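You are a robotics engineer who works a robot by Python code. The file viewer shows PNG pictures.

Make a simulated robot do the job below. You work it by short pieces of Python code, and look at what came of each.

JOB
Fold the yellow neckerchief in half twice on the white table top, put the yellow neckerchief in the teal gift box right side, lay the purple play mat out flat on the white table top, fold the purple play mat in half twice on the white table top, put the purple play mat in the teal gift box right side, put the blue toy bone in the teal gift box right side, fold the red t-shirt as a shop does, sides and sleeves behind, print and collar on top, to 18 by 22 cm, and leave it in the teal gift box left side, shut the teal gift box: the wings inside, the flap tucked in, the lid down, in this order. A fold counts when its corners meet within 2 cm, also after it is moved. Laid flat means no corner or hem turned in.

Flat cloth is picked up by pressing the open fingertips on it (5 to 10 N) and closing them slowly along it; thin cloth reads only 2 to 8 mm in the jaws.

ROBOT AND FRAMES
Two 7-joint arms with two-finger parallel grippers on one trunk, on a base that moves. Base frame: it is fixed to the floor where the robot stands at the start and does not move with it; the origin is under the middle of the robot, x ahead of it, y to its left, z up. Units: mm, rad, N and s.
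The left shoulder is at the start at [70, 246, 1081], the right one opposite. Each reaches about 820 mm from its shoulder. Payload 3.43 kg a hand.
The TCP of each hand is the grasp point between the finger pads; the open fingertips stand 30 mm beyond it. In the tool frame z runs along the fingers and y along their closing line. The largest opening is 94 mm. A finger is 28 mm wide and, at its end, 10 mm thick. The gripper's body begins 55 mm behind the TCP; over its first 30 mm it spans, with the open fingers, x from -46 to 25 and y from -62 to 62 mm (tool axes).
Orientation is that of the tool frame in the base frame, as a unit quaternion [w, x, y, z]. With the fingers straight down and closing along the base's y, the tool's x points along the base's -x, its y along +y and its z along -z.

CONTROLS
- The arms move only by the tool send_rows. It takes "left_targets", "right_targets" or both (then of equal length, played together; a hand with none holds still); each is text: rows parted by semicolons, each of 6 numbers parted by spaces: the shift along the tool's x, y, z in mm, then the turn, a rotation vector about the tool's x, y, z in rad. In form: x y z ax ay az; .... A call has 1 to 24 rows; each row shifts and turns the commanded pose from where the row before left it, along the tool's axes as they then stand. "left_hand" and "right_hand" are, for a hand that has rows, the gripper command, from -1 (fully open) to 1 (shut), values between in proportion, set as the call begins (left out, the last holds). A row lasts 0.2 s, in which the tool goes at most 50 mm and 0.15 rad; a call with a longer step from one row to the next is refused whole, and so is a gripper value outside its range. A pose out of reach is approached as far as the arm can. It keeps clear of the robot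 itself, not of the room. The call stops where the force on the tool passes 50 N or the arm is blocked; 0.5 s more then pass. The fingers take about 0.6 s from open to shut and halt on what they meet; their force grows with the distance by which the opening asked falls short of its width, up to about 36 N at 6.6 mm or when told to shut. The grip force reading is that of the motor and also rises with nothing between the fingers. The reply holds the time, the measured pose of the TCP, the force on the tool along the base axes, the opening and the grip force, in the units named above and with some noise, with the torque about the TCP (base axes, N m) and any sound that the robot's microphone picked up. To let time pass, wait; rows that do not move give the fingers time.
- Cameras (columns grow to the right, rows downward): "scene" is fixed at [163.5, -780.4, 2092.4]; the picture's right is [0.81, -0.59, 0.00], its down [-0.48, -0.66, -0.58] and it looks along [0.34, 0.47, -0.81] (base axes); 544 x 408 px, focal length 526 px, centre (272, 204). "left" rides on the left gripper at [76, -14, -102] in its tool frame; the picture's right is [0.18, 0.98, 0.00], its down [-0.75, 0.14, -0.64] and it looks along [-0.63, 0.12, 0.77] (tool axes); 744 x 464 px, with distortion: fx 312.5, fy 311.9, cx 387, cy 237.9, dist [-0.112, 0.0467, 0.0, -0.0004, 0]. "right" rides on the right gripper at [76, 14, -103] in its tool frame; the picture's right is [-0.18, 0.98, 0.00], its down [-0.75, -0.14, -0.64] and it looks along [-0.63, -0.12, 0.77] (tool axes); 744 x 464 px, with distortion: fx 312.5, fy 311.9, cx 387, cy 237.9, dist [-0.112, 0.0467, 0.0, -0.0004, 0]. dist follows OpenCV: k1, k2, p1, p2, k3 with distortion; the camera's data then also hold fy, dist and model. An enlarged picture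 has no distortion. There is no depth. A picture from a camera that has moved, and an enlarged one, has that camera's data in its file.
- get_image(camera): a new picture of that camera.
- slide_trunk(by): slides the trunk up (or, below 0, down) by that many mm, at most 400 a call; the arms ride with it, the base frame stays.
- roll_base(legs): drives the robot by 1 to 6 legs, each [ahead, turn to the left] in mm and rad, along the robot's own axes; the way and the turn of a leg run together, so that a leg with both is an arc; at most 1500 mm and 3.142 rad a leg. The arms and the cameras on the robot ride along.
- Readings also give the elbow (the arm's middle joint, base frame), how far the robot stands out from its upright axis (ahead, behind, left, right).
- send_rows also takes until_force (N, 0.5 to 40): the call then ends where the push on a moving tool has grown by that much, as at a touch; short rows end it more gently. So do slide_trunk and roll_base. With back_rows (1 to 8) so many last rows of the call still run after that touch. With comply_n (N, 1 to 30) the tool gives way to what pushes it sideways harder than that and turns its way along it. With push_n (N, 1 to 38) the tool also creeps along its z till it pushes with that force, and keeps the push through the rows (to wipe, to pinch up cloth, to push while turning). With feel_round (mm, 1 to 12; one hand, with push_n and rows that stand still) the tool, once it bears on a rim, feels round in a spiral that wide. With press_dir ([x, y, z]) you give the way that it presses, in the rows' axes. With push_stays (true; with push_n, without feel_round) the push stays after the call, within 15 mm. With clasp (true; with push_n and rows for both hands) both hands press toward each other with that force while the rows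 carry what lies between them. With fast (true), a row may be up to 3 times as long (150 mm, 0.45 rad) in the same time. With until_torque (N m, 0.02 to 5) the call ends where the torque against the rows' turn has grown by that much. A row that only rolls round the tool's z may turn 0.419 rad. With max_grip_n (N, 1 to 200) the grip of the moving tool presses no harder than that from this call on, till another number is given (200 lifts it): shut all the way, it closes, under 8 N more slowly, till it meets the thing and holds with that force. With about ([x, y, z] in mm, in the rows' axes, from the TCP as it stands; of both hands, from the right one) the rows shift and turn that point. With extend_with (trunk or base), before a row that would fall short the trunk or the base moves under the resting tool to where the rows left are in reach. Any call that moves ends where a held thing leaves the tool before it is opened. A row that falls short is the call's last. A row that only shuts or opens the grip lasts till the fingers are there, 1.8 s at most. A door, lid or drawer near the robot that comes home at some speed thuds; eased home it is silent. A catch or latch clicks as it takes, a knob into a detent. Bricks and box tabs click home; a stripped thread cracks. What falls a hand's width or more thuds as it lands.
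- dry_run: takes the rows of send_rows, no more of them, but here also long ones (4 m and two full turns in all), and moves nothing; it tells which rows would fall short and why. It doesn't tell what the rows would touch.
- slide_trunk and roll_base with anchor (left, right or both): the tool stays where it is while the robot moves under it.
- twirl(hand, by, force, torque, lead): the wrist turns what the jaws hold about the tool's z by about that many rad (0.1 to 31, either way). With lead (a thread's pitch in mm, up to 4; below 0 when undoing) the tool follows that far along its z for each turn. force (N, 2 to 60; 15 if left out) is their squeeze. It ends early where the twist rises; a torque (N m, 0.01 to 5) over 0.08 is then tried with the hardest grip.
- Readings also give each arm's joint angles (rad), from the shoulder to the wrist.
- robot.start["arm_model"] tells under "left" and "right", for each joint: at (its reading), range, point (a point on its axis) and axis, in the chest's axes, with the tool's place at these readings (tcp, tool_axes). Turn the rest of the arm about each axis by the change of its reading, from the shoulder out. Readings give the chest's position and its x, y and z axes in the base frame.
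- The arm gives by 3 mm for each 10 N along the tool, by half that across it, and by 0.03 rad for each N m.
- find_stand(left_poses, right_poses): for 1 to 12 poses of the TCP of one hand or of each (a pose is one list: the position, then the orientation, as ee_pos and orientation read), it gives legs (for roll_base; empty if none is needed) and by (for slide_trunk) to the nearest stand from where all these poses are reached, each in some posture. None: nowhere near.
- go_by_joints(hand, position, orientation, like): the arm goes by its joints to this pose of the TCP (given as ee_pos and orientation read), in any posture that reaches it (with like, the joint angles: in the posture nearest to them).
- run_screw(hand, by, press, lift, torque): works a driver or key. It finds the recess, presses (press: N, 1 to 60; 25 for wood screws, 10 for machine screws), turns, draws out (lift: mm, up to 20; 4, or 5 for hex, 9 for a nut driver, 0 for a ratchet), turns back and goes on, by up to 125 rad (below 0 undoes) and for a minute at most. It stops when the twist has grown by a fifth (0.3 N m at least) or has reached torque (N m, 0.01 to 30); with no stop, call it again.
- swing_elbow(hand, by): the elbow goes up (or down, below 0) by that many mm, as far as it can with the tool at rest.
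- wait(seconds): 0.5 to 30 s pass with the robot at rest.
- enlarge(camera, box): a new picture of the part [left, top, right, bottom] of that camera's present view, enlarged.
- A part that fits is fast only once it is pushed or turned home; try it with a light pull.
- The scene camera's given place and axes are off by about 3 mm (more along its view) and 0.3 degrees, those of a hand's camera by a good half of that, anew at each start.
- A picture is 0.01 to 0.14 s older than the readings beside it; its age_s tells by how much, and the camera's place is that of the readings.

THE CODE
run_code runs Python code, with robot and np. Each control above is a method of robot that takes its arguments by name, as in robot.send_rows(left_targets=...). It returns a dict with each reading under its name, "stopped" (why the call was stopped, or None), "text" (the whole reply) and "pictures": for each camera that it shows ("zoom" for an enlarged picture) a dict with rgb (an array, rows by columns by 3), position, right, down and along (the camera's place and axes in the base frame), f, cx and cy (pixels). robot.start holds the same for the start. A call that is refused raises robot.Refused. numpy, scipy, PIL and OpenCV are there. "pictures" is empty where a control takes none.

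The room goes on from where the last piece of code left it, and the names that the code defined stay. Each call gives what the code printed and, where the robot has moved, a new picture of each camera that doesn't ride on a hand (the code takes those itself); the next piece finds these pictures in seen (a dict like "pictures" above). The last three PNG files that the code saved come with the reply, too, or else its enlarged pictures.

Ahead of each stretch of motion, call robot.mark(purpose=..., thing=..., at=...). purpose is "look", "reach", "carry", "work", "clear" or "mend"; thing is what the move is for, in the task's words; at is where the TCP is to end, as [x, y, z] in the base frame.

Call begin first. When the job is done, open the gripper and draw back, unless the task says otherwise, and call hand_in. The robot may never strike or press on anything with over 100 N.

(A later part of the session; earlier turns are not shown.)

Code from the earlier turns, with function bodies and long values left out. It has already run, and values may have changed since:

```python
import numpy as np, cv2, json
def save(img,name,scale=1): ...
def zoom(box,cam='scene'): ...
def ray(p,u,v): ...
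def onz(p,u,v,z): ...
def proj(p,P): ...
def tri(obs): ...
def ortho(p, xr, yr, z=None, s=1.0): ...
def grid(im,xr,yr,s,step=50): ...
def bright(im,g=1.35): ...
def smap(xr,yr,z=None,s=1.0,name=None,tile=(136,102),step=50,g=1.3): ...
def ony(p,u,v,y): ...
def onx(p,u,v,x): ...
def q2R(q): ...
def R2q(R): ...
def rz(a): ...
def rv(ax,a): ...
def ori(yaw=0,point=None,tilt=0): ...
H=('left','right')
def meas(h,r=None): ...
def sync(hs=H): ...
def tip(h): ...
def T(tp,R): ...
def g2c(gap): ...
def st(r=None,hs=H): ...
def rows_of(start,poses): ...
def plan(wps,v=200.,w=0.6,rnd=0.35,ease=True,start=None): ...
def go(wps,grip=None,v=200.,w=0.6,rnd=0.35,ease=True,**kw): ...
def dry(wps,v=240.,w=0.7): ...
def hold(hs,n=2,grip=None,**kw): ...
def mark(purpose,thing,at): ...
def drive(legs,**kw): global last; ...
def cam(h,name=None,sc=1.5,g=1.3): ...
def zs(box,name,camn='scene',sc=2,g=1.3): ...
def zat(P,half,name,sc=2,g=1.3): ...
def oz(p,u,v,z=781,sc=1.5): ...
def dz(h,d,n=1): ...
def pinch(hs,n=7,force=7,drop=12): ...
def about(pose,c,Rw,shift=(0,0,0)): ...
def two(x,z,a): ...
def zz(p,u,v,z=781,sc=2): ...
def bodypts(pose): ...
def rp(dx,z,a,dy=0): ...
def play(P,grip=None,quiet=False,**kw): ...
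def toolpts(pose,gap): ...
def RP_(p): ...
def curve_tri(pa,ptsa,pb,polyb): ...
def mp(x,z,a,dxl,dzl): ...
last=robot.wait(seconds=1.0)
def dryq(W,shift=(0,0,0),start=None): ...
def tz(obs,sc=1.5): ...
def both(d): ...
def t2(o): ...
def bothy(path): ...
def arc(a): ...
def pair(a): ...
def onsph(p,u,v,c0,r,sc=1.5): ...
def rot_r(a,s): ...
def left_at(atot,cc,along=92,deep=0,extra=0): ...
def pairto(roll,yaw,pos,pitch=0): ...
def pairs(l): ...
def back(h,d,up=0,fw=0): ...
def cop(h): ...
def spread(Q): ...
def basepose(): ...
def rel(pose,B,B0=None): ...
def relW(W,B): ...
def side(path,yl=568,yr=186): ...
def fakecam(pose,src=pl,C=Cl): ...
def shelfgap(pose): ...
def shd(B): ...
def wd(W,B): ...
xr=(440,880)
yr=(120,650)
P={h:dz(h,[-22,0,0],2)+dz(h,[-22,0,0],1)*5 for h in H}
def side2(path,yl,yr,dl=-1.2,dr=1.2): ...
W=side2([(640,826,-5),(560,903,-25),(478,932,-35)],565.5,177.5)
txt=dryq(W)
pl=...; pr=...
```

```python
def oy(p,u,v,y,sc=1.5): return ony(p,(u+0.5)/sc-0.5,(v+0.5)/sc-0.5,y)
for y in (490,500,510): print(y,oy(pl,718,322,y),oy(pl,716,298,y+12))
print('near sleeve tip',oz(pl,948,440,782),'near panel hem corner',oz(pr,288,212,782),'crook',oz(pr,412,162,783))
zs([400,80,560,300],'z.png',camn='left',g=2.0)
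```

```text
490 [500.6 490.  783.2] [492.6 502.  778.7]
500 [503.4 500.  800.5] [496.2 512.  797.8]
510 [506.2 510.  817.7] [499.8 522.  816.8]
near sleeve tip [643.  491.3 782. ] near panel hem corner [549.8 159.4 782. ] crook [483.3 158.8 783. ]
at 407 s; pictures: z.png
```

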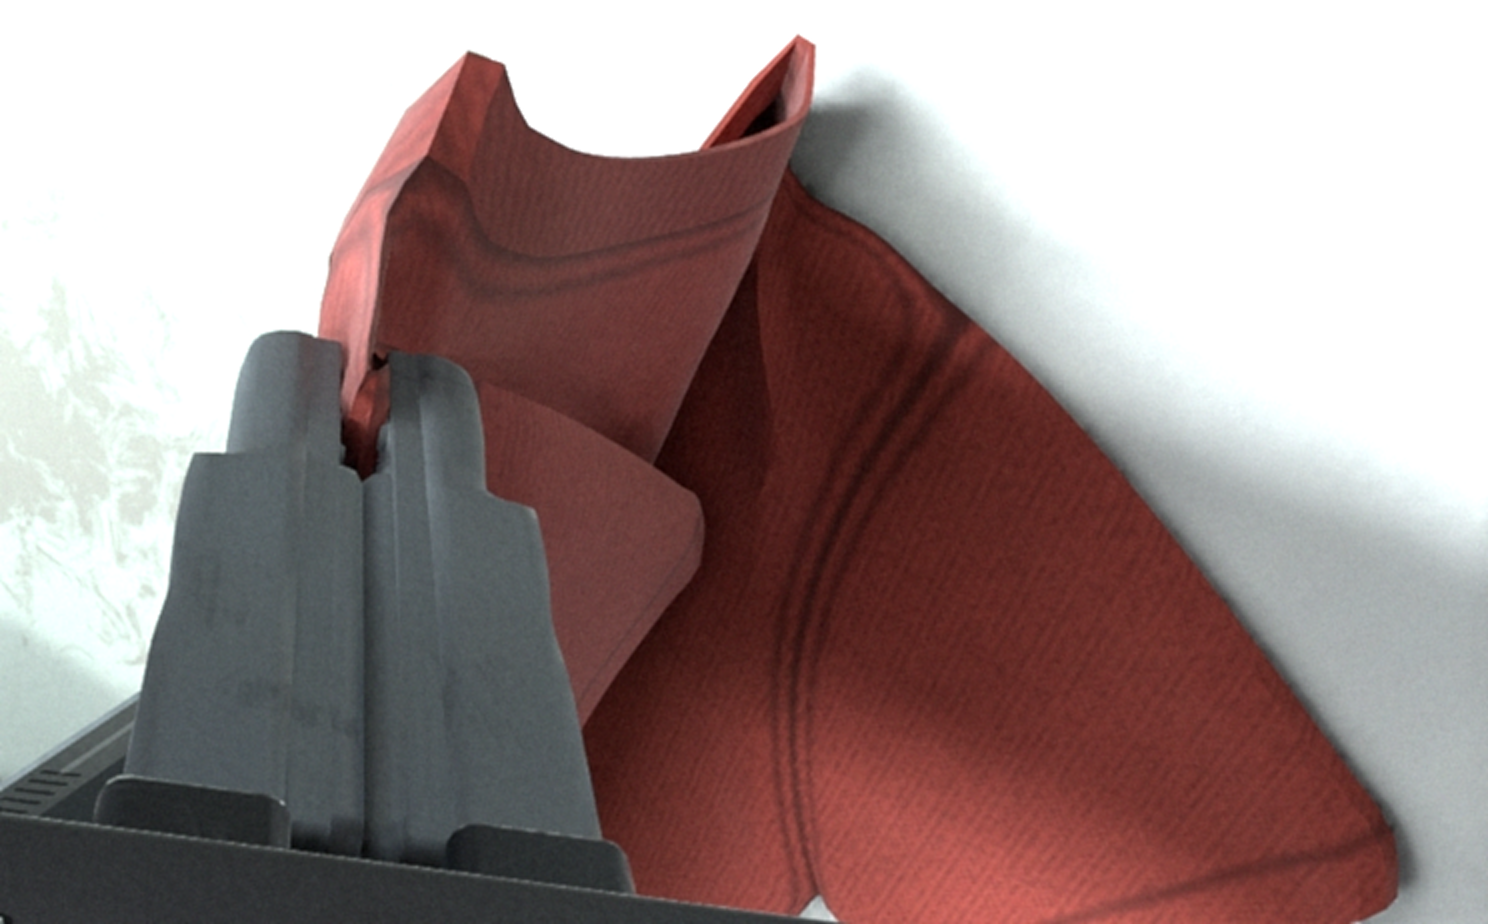

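```python
mark('work','red t-shirt: fold the far side and sleeve behind',[648,371,797])
W=side2([(502,941,-35),(540,918,-34),(578,875,-31)],566,177)
txt=dryq(W); print(txt)
if 'every row' in txt:
    go(W,v=80)
    pl=cam('left','l.png',g=1.6); pr=cam('right','r.png',g=1.6)
    p1=zat((560,400,830),100,'a.png')
```

```text
every row is in reach
t 408.8 stopped None base [317.3, 28.3, 0.561]
  left tip [577.8 566.1 871. ] z [-0.52, 0.0, -0.85] F [0.8, 0.4, 0.8] gap 3.6 gf 35.7 dcmd [-1.1  0.   4.1] elb [369.0, 532.0, 1146.0]
  right tip [579.8 177.5 871.4] z [-0.52, -0.0, -0.86] F [2.0, 0.9, -0.4] gap 4.1 gf 36.1 dcmd [-0.6 -0.5  3.6] elb [797.0, -142.0, 1050.0]
at 409 s; pictures: scene, l.png, r.png, a.png
```

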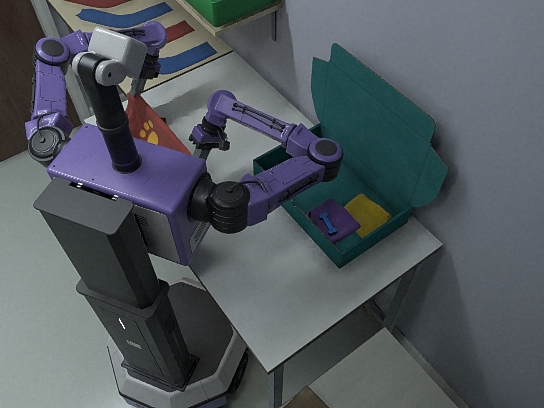

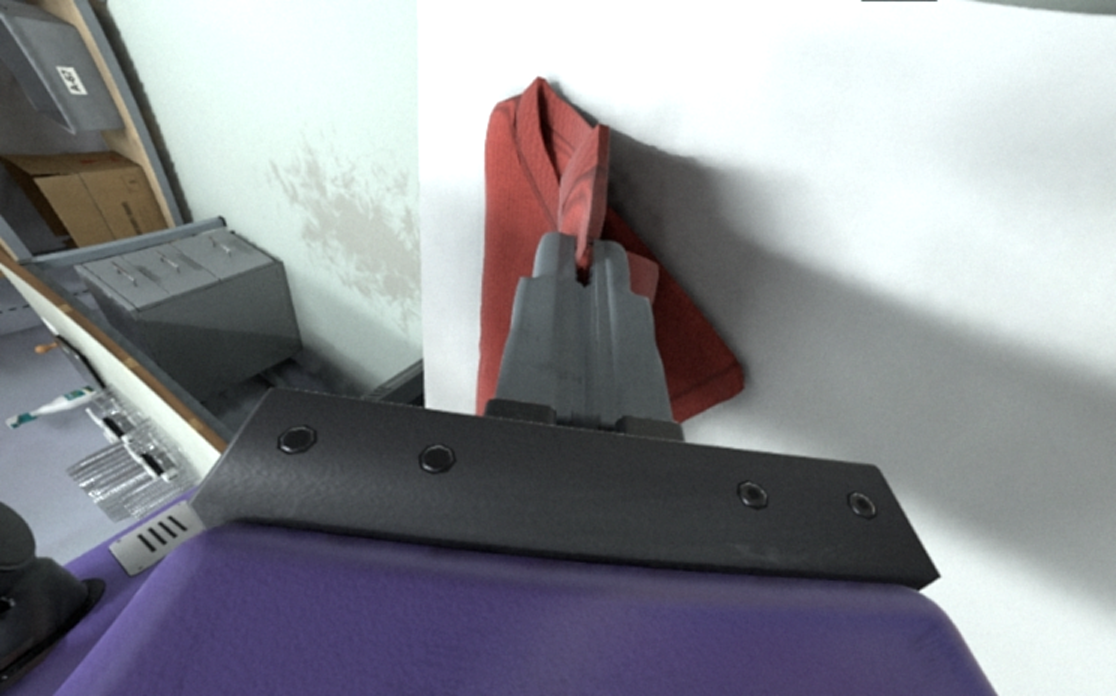

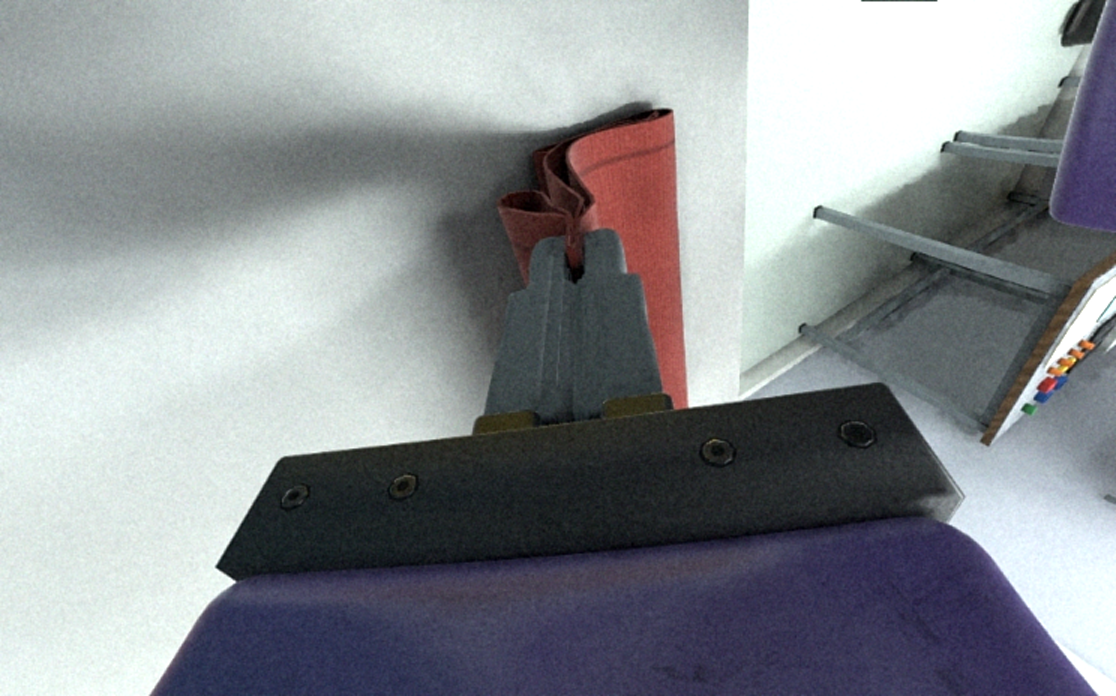

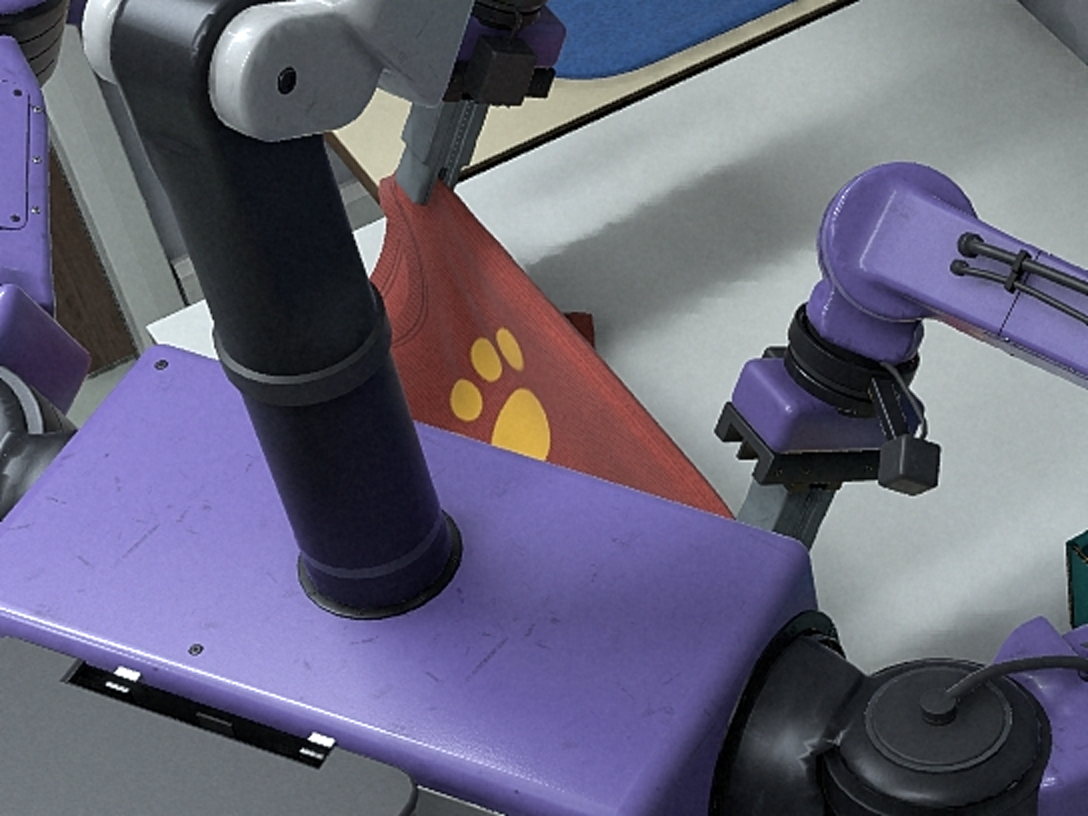

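```python
print('panel edge',oy(pr,500,200,160),oy(pr,500,200,163),'near fold hem',oz(pr,672,110,785),oz(pr,688,400,785),'near panel corner',oz(pr,533,155,782))
print('body bend',oy(pr,570,145,160))
print('L near fold',oz(pl,492,110,787),oz(pl,478,400,786),'sleeve bend',oz(pl,660,263,787),oy(pl,660,263,525),'near sleeve tip',oz(pl,745,385,782))
zs([300,50,480,185],'z.png',camn='right',g=1.8)
```

```text
panel edge [584.2 160.  825.6] [581.6 163.  817.1] near fold hem [467.2 162.1 785. ] [470.  378.7 785. ] near panel corner [548.8 161.1 782. ]
body bend [533.2 160.  790.9]
L near fold [468.7 582.6 787. ] [471.9 370.6 786. ] sleeve bend [578.2 540.4 787. ] [569.6 525.  755.9] near sleeve tip [640.8 494.5 782. ]
at 409 s; pictures: z.png
```

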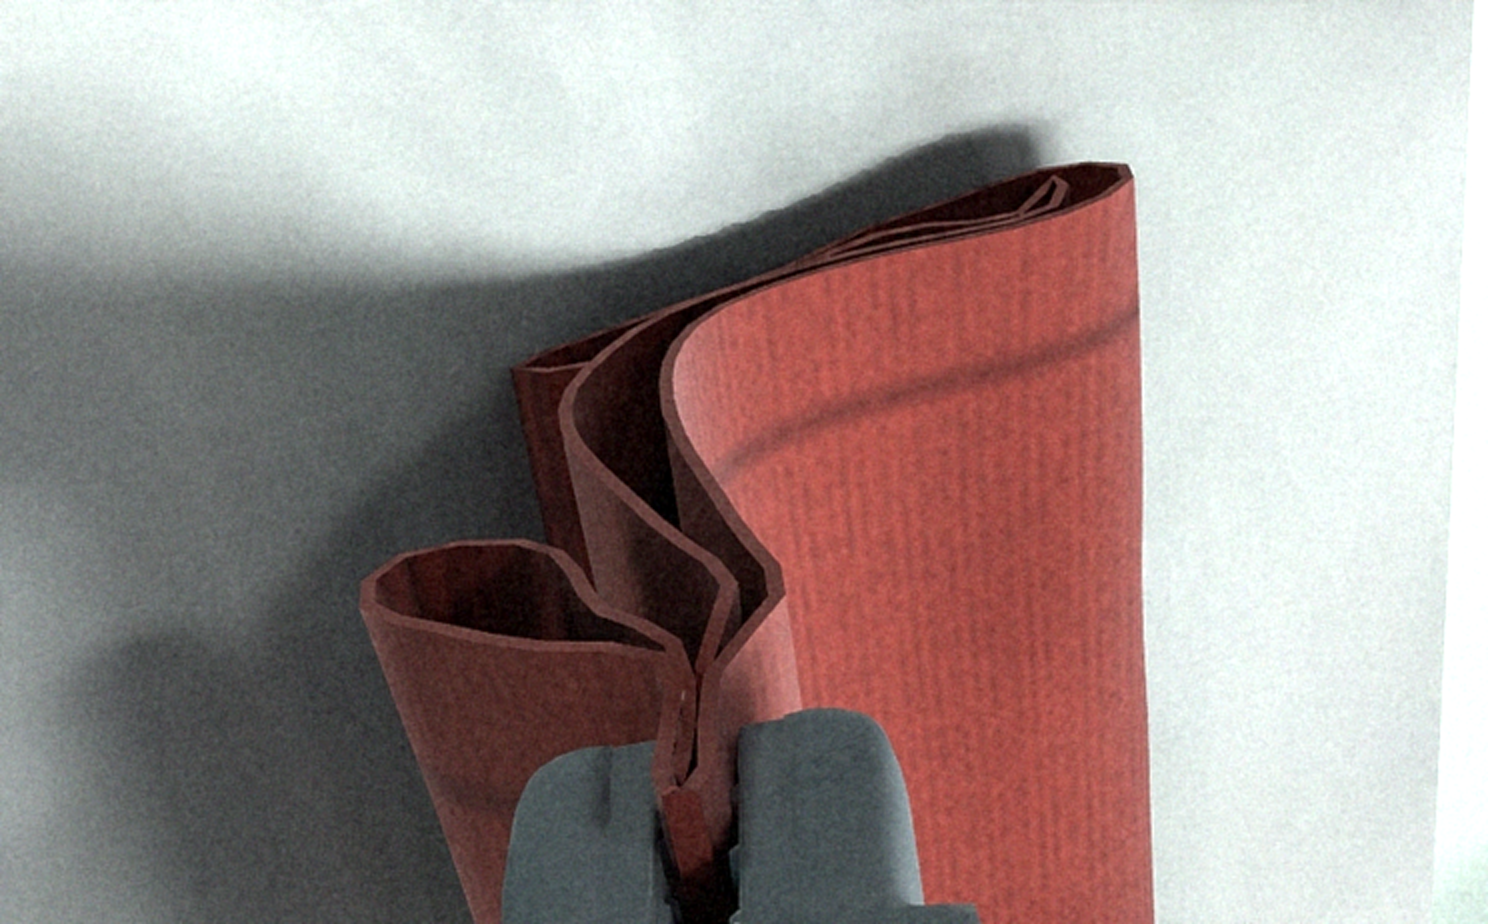

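```python
W=side2([(594,838,-30),(625,815,-27),(649,799,-25)],566,177)
txt=dryq(W); print(txt)
if 'every row' in txt:
    go(W,v=70)
    pl=cam('left','l.png',g=1.4); pr=cam('right','r.png',g=1.4)
    p1=zat((560,400,800),100,'a.png')
```

```text
every row is in reach
t 411.5 stopped None base [317.3, 28.3, 0.561]
  left tip [648.8 566.  793.7] z [-0.43, 0.0, -0.9] F [-0.1, 0.5, 0.6] gap 3.6 gf 35.9 dcmd [-1.1  0.   5.4] elb [426.0, 505.0, 1088.0]
  right tip [650.4 177.7 795.4] z [-0.43, -0.0, -0.9] F [1.2, 0.4, -0.5] gap 4.1 gf 36.5 dcmd [-0.3 -0.8  3.7] elb [793.0, -153.0, 1025.0]
!! ['left'] None ['chest position: [318.0, 29.9, 1082.7]', 'chest axes: [[0.8484, 0.5293, -0.0001], [-0.5293, 0.8484, -0.0002], [0.0, 0.0003, 1.0]]']
at 412 s; pictures: scene, l.png, r.png, a.png
```

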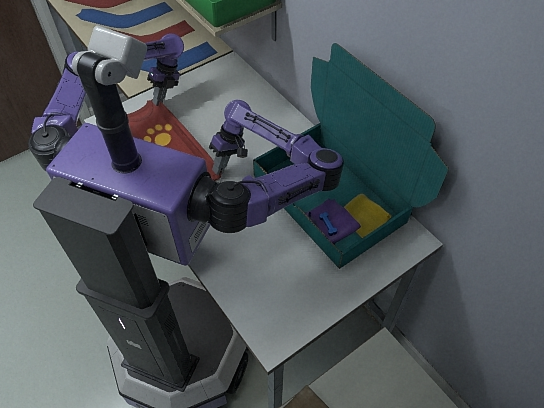

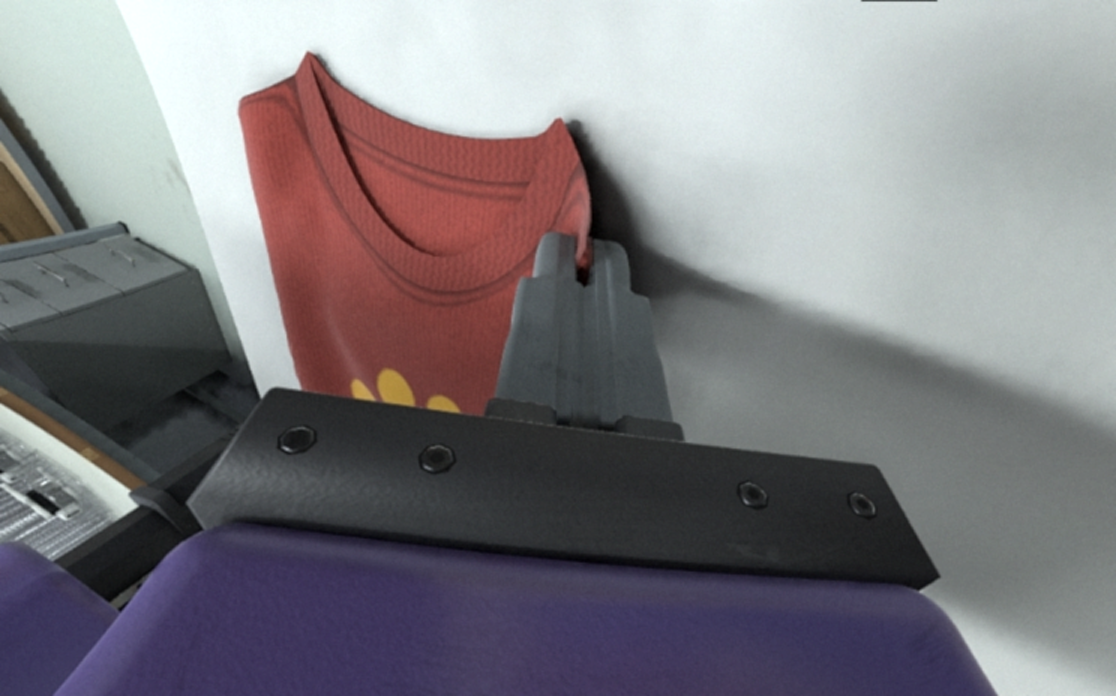

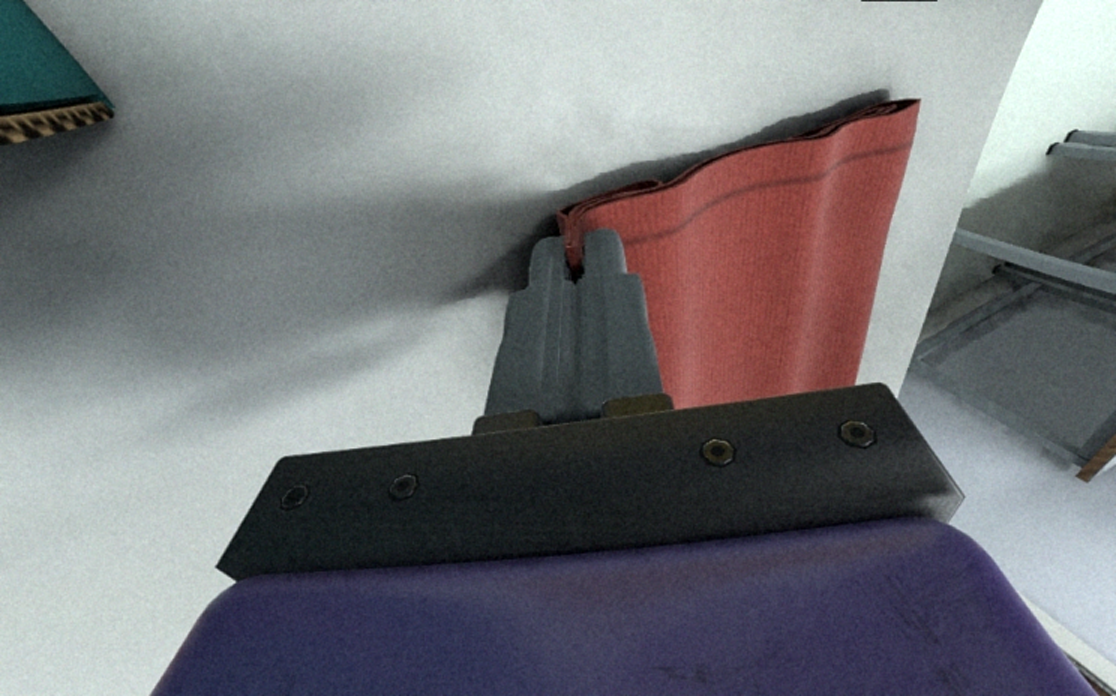

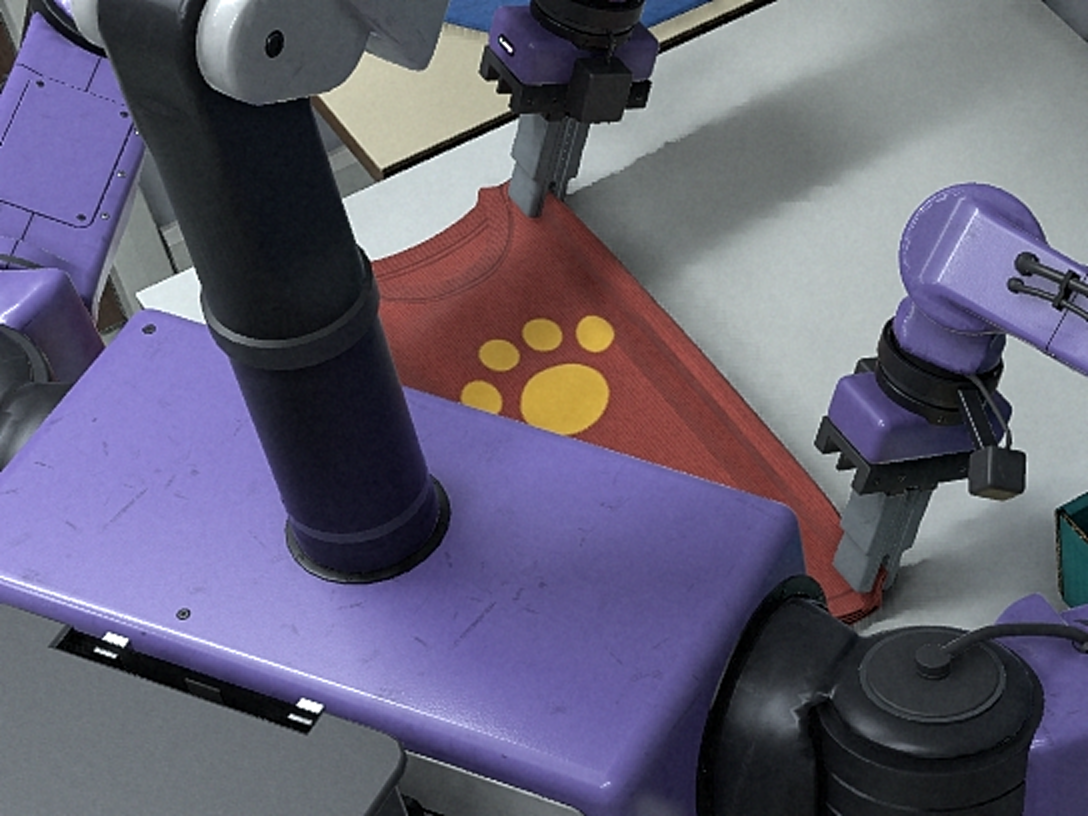

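```python
for z in (785,788,791):
    print(z,'R near fold hem',oz(pr,919,100,z),oz(pr,857,385,z),'L near fold',oz(pl,239,100,z),oz(pl,302,388,z),'neck',oz(pl,310,52,z),oz(pl,560,119,z))
print('far panel edge',oz(pr,662,183,783))
zs([360,40,630,243],'z.png',camn='right',g=1.5)
smap((440,720),(120,650),z=786,s=2.0,name='m.png');
```

```text
785 R near fold hem [477.3 164.1 785. ] [471.6 339.8 785. ] L near fold [478.2 579.8 785. ] [470.9 403.7 785. ] neck [525.9 606.7 785. ] [628.7 608.8 785. ]
788 R near fold hem [482.  162.7 788. ] [476.4 334.6 788. ] L near fold [483.  581.2 788. ] [475.8 409.  788. ] neck [529.6 607.5 788. ] [630.1 609.6 788. ]
791 R near fold hem [486.8 161.4 791. ] [481.3 329.4 791. ] L near fold [487.8 582.6 791. ] [480.8 414.3 791. ] neck [533.3 608.2 791. ] [631.5 610.3 791. ]
far panel edge [609.1 162.  783. ]
at 412 s; pictures: z.png, m.png
```

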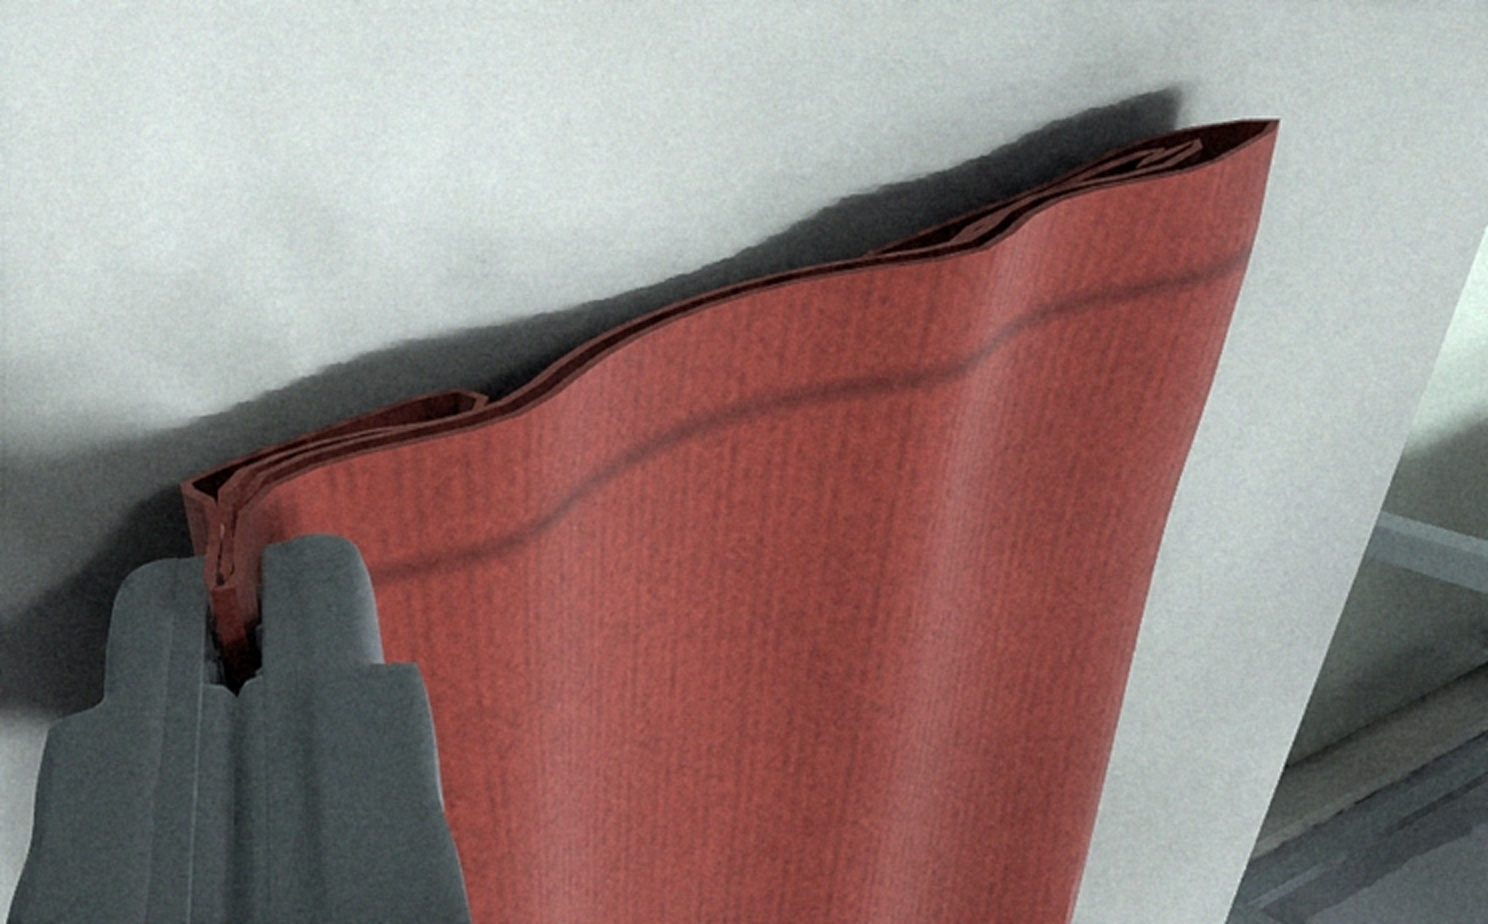

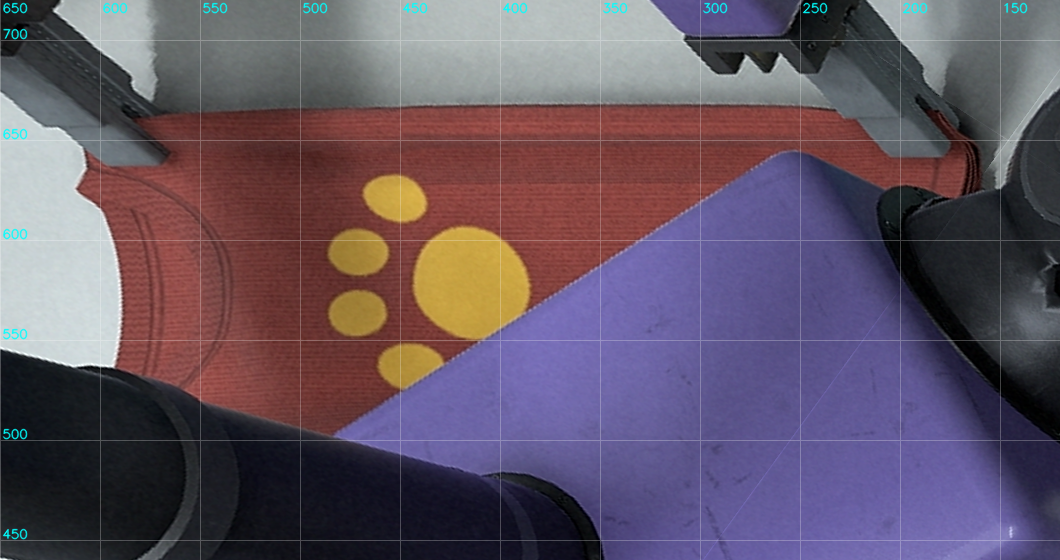

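```python
mark('clear','red t-shirt',[680,371,845])
W=side2([(668,800,-24),(684,814,-19),(680,848,-8)],566,177.5)
txt=dryq(W); print(txt,[round(shelfgap(q)) for q in W['left']])
if 'every row' in txt:
    hold(H,3,grip={'left':20,'right':20})
    go(W,v=110)
    pl=cam('left','l.png',g=1.3); pr=cam('right','r.png',g=1.3)
    smap((440,720),(120,650),z=786,s=2.0,name='m.png');
```

```text
every row is in reach [50, 32, 39]
t 412.5 stopped None base [317.3, 28.3, 0.561]
  left tip [648.8 566.  793.8] z [-0.43, 0.0, -0.9] F [-0.2, 1.4, 0.7] gap 19.7 gf 0.1 dcmd [ 0.   0.  -0.1] elb [426.0, 505.0, 1088.0]
  right tip [650.6 177.6 795.2] z [-0.42, 0.0, -0.91] F [1.6, -0.2, -0.6] gap 19.9 gf 0.0 dcmd [-0.1  0.3  0.1] elb [793.0, -154.0, 1025.0]
t 414.1 stopped None base [317.3, 28.3, 0.561]
  left tip [678.4 566.3 848.5] z [-0.14, 0.0, -0.99] F [-0.3, 1.1, 0.0] gap 19.7 gf 0.0 dcmd [ 0.3 -0.3 -0.5] elb [380.0, 532.0, 1121.0]
  right tip [681.5 177.  848.4] z [-0.14, 0.0, -0.99] F [0.6, 0.1, -0.3] gap 19.9 gf 0.1 dcmd [-0.2  0.6 -0.4] elb [799.0, -148.0, 1074.0]
at 414 s; pictures: scene, l.png, r.png, m.png
```

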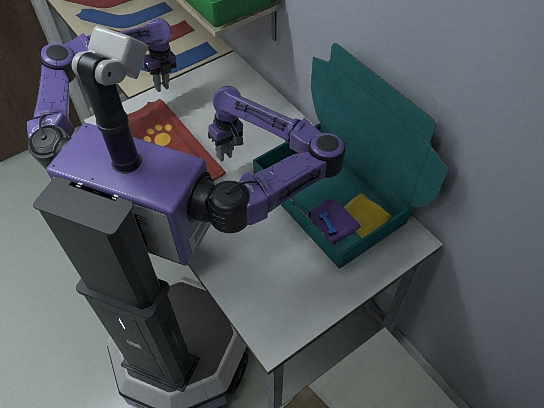

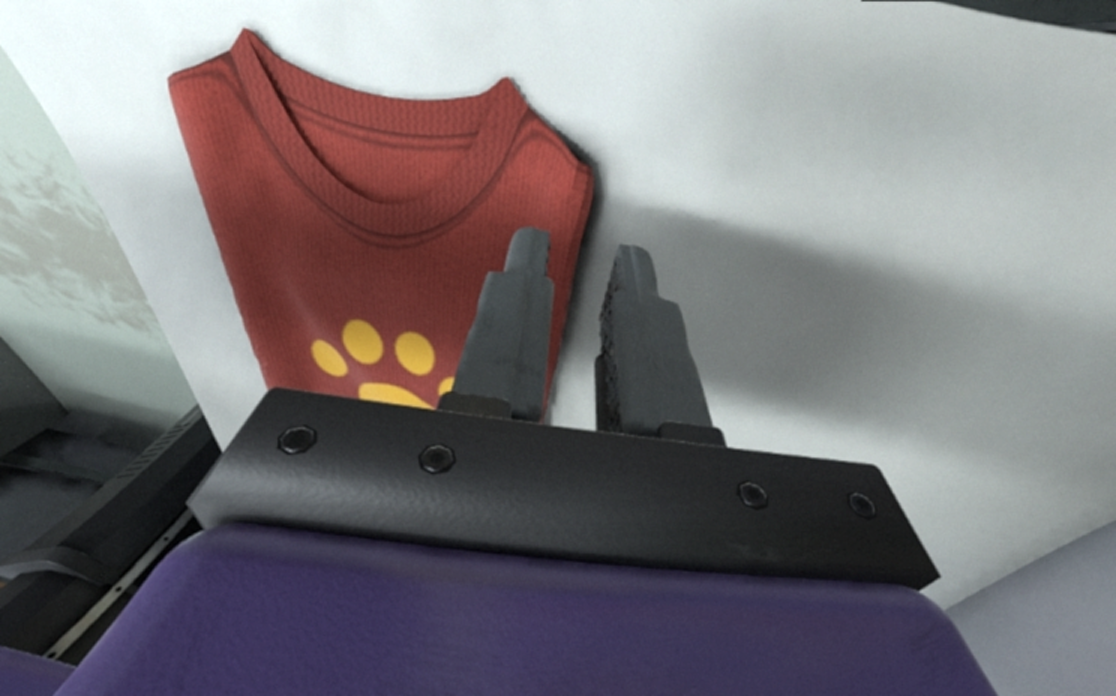

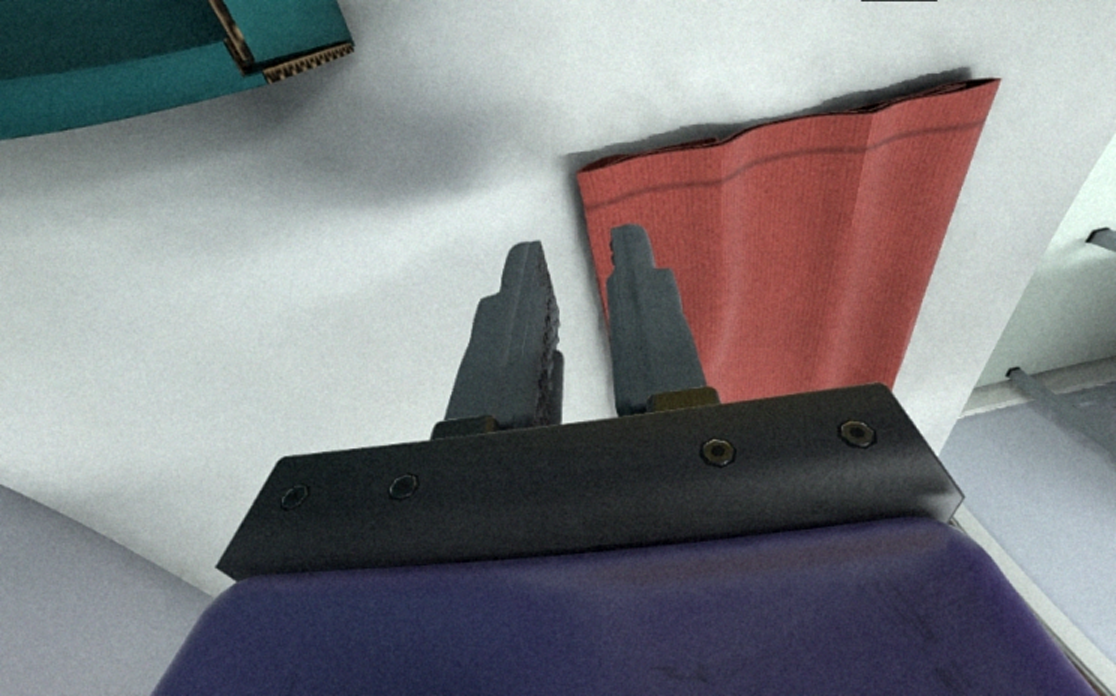

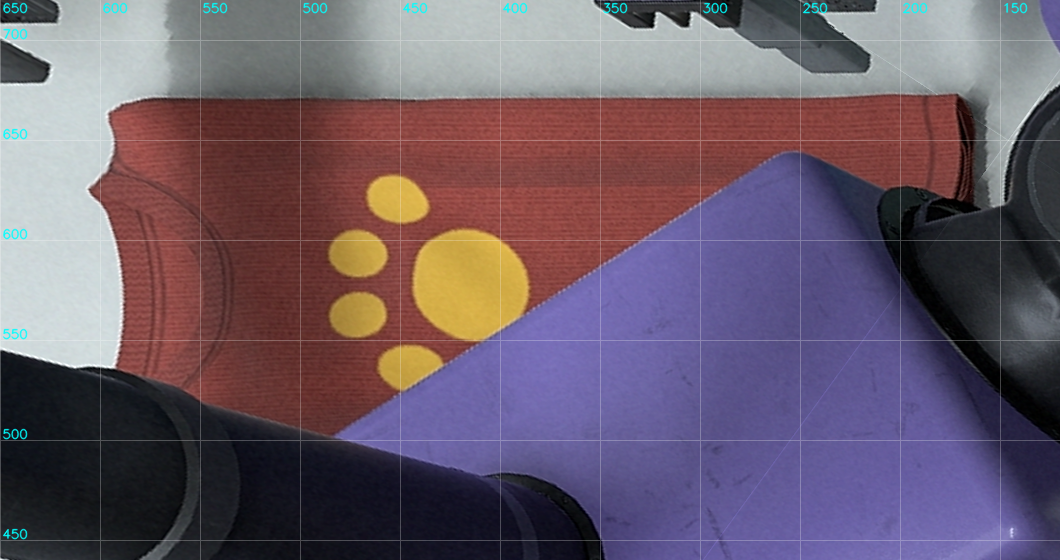

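```python
for z in (785,789,793):
    print(z,'R near hem',oz(pr,1000,79,z),'near edge',oz(pr,893,385,z),'far hem',oz(pr,579,173,z),'far edge',oz(pr,608,330,z))
    print('   L near sh',oz(pl,168,78,z),'near edge',oz(pl,268,388,z),'far sh',oz(pl,590,170,z),'far edge',oz(pl,545,415,z),'neck',oz(pl,245,28,z),oz(pl,507,77,z))
print('mid hem',oz(pr,790,118,783),'back neck',oz(pl,405,98,784))
print(last['text'])
```

```text
785 R near hem [483.2 163.2 785. ] near edge [484.9 349.5 785. ] far hem [671.4 164.5 785. ] far edge [671.7 248.2 785. ]
   L near sh [482.6 580.7 785. ] near edge [480.6 390.8 785. ] far sh [670.3 581.  785. ] far edge [672.3 431.5 785. ] neck [524.5 606.6 785. ] [631.9 608.9 785. ]
789 R near hem [487.3 161.9 789. ] near edge [489.  344.4 789. ] far hem [671.7 163.2 789. ] far edge [672.  245.2 789. ]
   L near sh [486.7 582.  789. ] near edge [484.7 396.  789. ] far sh [670.5 582.2 789. ] far edge [672.6 435.8 789. ] neck [527.8 607.3 789. ] [633.  609.6 789. ]
793 R near hem [491.4 160.7 793. ] near edge [493.1 339.4 793. ] far hem [672.  161.9 793. ] far edge [672.3 242.2 793. ]
   L near sh [490.8 583.2 793. ] near edge [488.9 401.1 793. ] far sh [670.8 583.5 793. ] far edge [672.8 440.1 793. ] neck [531. 608. 793.] [634.  610.3 793. ]
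mid hem [577.8 161.  783. ] back neck [590.  593.2 784. ]
t: 414.1
left_ee_pos: [682.7, 566.3, 878.2]
left_orientation: [-0.051, 0.705, 0.705, -0.051]
left_wrist_force: [-0.3, 1.1, 0.0]
left_moment: [-0.16, -0.03, 0.01]
left_finger_gap: 19.7
left_finger_force: 0.0
left_joint angles: [1.768, 0.625, 1.194, 1.216, -0.744, -1.852, -1.002]
left_elbow: [380.0, 532.0, 1121.0]
right_ee_pos: [685.6, 176.9, 878.1]
right_orientation: [0.047, 0.706, -0.705, -0.049]
right_wrist_force: [0.6, 0.1, -0.3]
right_moment: [0.01, 0.08, -0.01]
right_finger_gap: 19.9
right_finger_force: 0.1
right_joint angles: [1.536, 0.679, 1.559, 2.044, -0.915, -1.817, 0.918]
right_elbow: [799.0, -148.0, 1074.0]
left joints allow a turn about the tool's z of: [2.269, -4.887]
right joints allow a turn about the tool's z of: [3.491, -4.538]
trunk travel left (down, up): [-662.0, 178.0]
robot x, y, heading: [317.3, 28.3, 0.561]
stands out: [680.0, 270.0, 470.0, 470.0]
chest position: [318.3, 29.7, 1082.6]
chest axes: [[0.8484, 0.5293, -0.0003], [-0.5293, 0.8484, 0.0001], [0.0003, 0.0001, 1.0]]
at 414 s; pictures: none, as the robot has not moved
```

```python
def pairP(c,yaw,lean=0,half=82.5,out=0):
    """c: tip centre; yaw 0: left at -x, right at +x; lean>0: fingers point to the collar side"""
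    Rz=rz(yaw); ax_=Rz@np.array([1,0,0.]); d=Rz@np.array([0,1,0.]); c=np.array(c,float)
    Rl=rv(np.cross([0,0,-1],d),lean) if lean else np.eye(3)
    L=Rl@ori(yaw,ax_[:2],out); Rr_=Rl@ori(yaw+180,-ax_[:2],out)
    return T(c-half*ax_,L),T(c+half*ax_,Rr_)
def pairW(L):
    P=[pairP(*a) for a in L]; return {'left':[p[0] for p in P],'right':[p[1] for p in P]}
Wa={'left':[T((590,480,850),ori(-45)),T((497,379,825),ori(0)),T((497,379,785),ori(0))],'right':[T((680,280,850),ori(135)),T((662,379,825),ori(180)),T((662,379,785),ori(180))]}
print(dryq(Wa)); print(wd(Wa,basepose()))
Wb=pairW([((580,379,900),0),((580,379,1000),0),((660,330,1000),-30,10),((742,260,1000),-58,20)])
Wab={h:Wa[h]+Wb[h] for h in H}
print(dryq(Wab)); print(wd(Wb,basepose()))
print([[round(shelfgap(q)) for q in Wab[h]] for h in H])
```

```text
every row is in reach
{'left': [399, 272, 280], 'right': [455, 544, 548]}
every row is in reach
{'left': [273, 304, 354, 407], 'right': [544, 560, 467, 383]}
[[154, 250, 260, 245, 245, 149, 90], [101, 91, 110, 60, 40, 68, 136]]
at 414 s; pictures: scene
```

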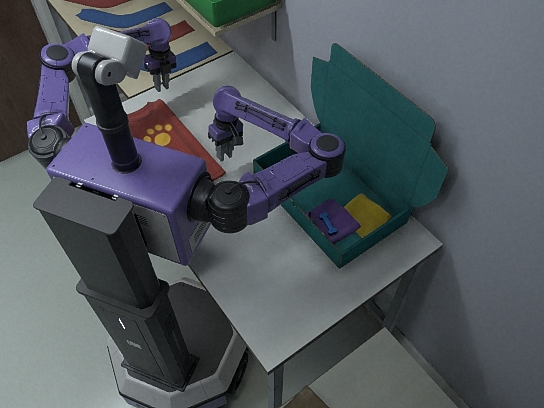

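```python
mark('reach','red t-shirt: middle of both side folds',[580,379,815])
W={'left':[T((590,480,848),ori(-45)),T((497,379,818),ori(0))],'right':[T((678,280,848),ori(135)),T((662,379,818),ori(180))]}
txt=dryq(W); print(txt)
if 'every row' in txt:
    go(W,grip={'left':54,'right':54},v=180,w=0.65)
    pl=cam('left','l.png',g=1.3); pr=cam('right','r.png',g=1.3)
    p1=zat((580,380,800),100,'a.png')
```

```text
every row is in reach
t 417.4 stopped None base [317.3, 28.3, 0.561]
  left tip [496.8 379.2 818.3] z [0.0, -0.0, -1.0] F [-0.6, 0.5, 0.2] gap 53.8 gf 0.0 dcmd [ 0.3 -0.2 -0.3] elb [234.0, 559.0, 1146.0]
  right tip [661.7 378.4 818.2] z [0.01, 0.0, -1.0] F [0.7, 0.4, 0.3] gap 54.0 gf 0.1 dcmd [ 0.5  0.7 -0.2] elb [718.0, 48.0, 1014.0]
at 417 s; pictures: scene, l.png, r.png, a.png
```

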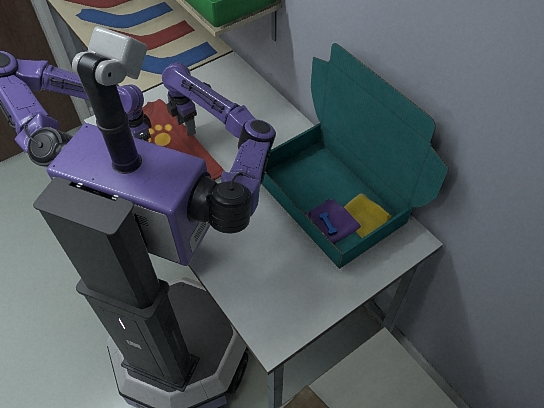

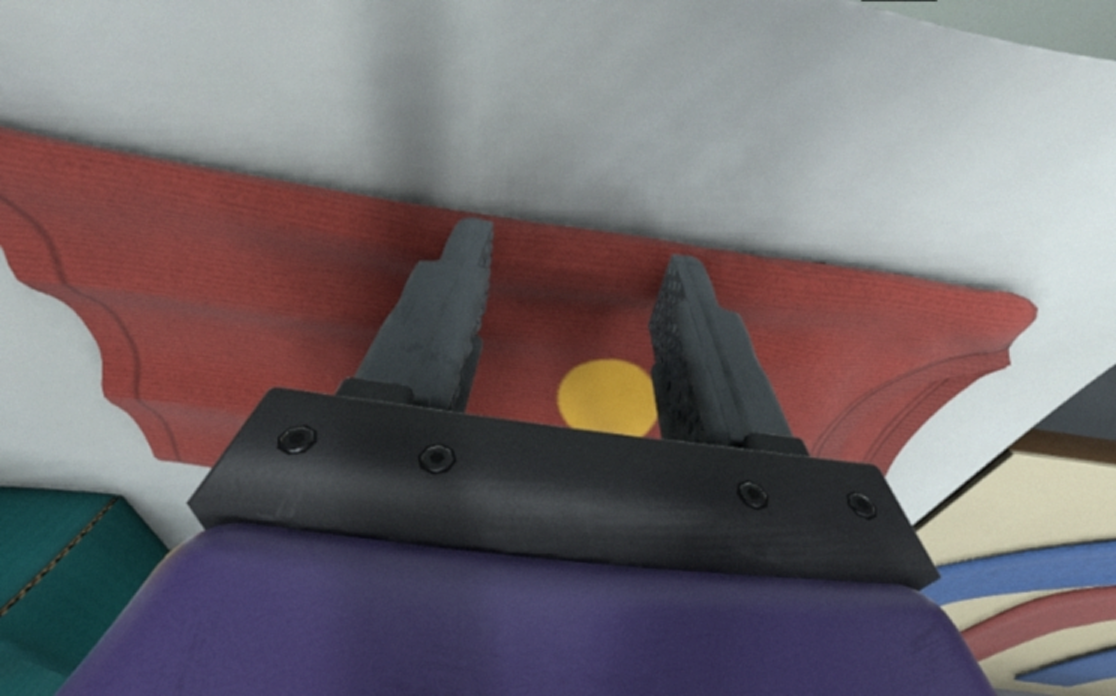

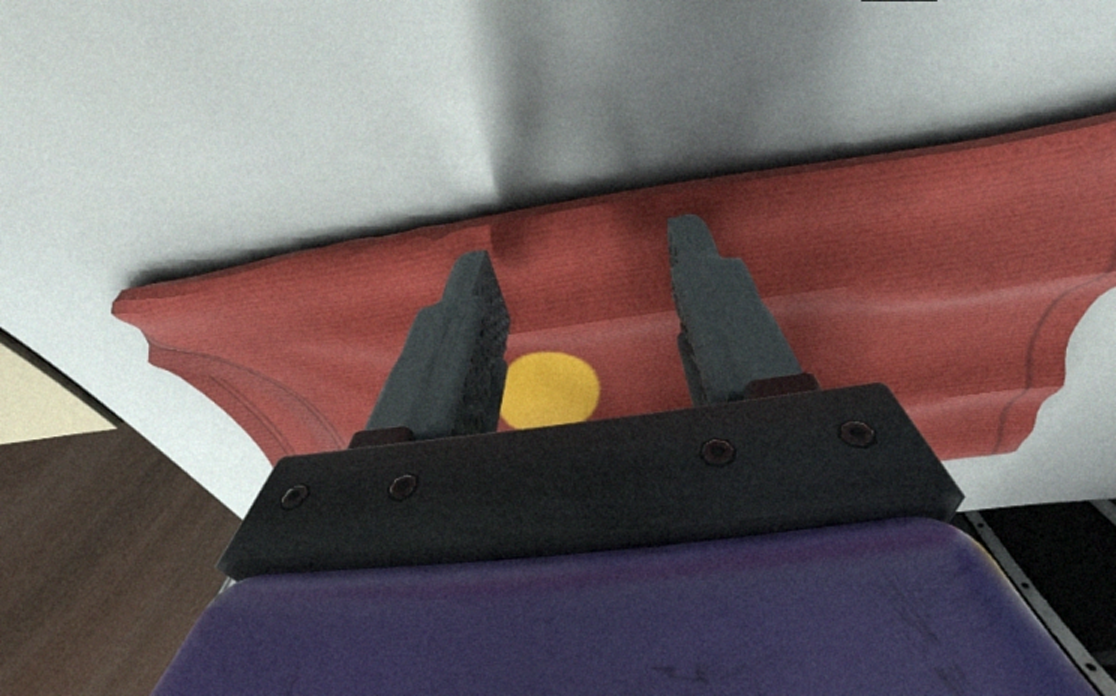

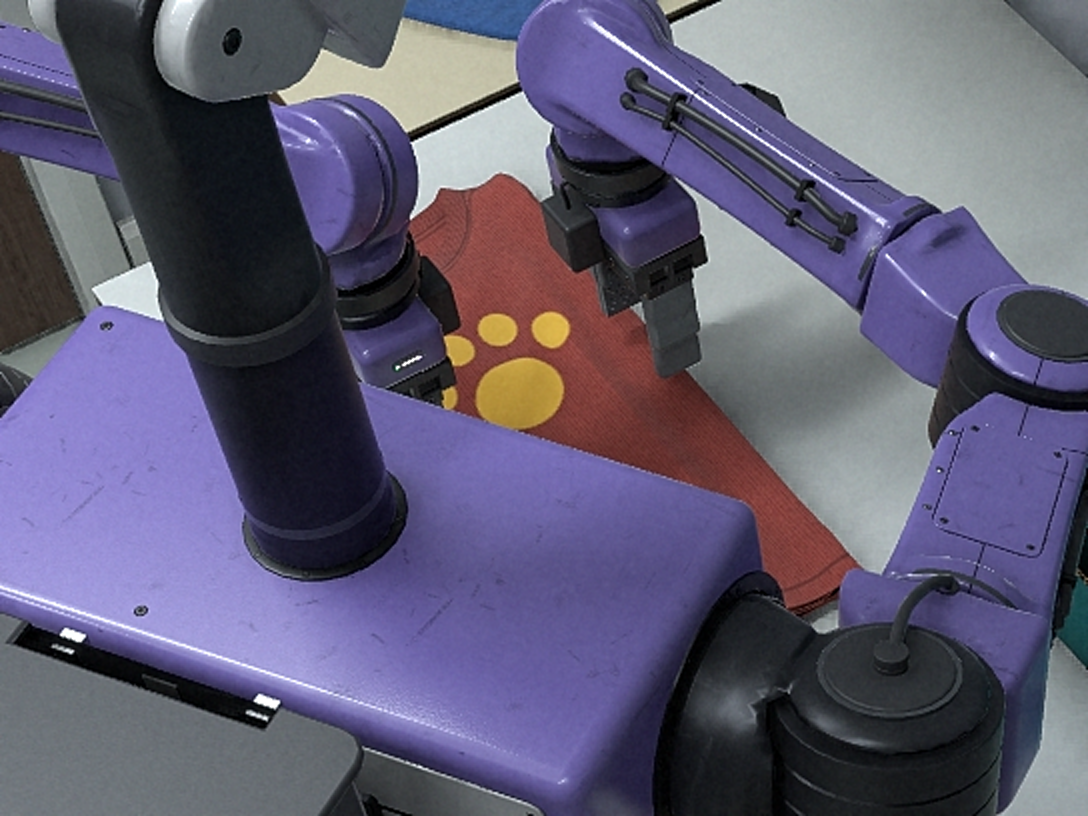

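```python
for z in (782,785,788):
    print(z,'near',oz(pl,400,203,z),oz(pl,580,231,z),oz(pl,760,258,z),'far',oz(pr,400,232,z),oz(pr,580,200,z),oz(pr,760,176,z))
print('print edge',oz(pl,557,398,784),oz(pr,600,390,784))
zs([250,100,500,260],'z.png',camn='left',g=1.6); zs([250,100,500,260],'z2.png',camn='right',g=1.6)
```

```text
782 near [496.8 310.1 782. ] [496.6 378.5 782. ] [494.2 452.2 782. ] far [674.9 448.5 782. ] [673.9 376.4 782. ] [671.8 309.9 782. ]
785 near [495.4 311.  785. ] [495.2 378.3 785. ] [492.9 450.6 785. ] far [676. 447. 785.] [675.  376.2 785. ] [673.  310.8 785. ]
788 near [494.1 312.  788. ] [493.9 378.  788. ] [491.6 449.  788. ] far [677.1 445.5 788. ] [676.1 375.9 788. ] [674.1 311.8 788. ]
print edge [585.6 383.1 784. ] [578.  384.3 784. ]
at 417 s; pictures: z.png, z2.png
```

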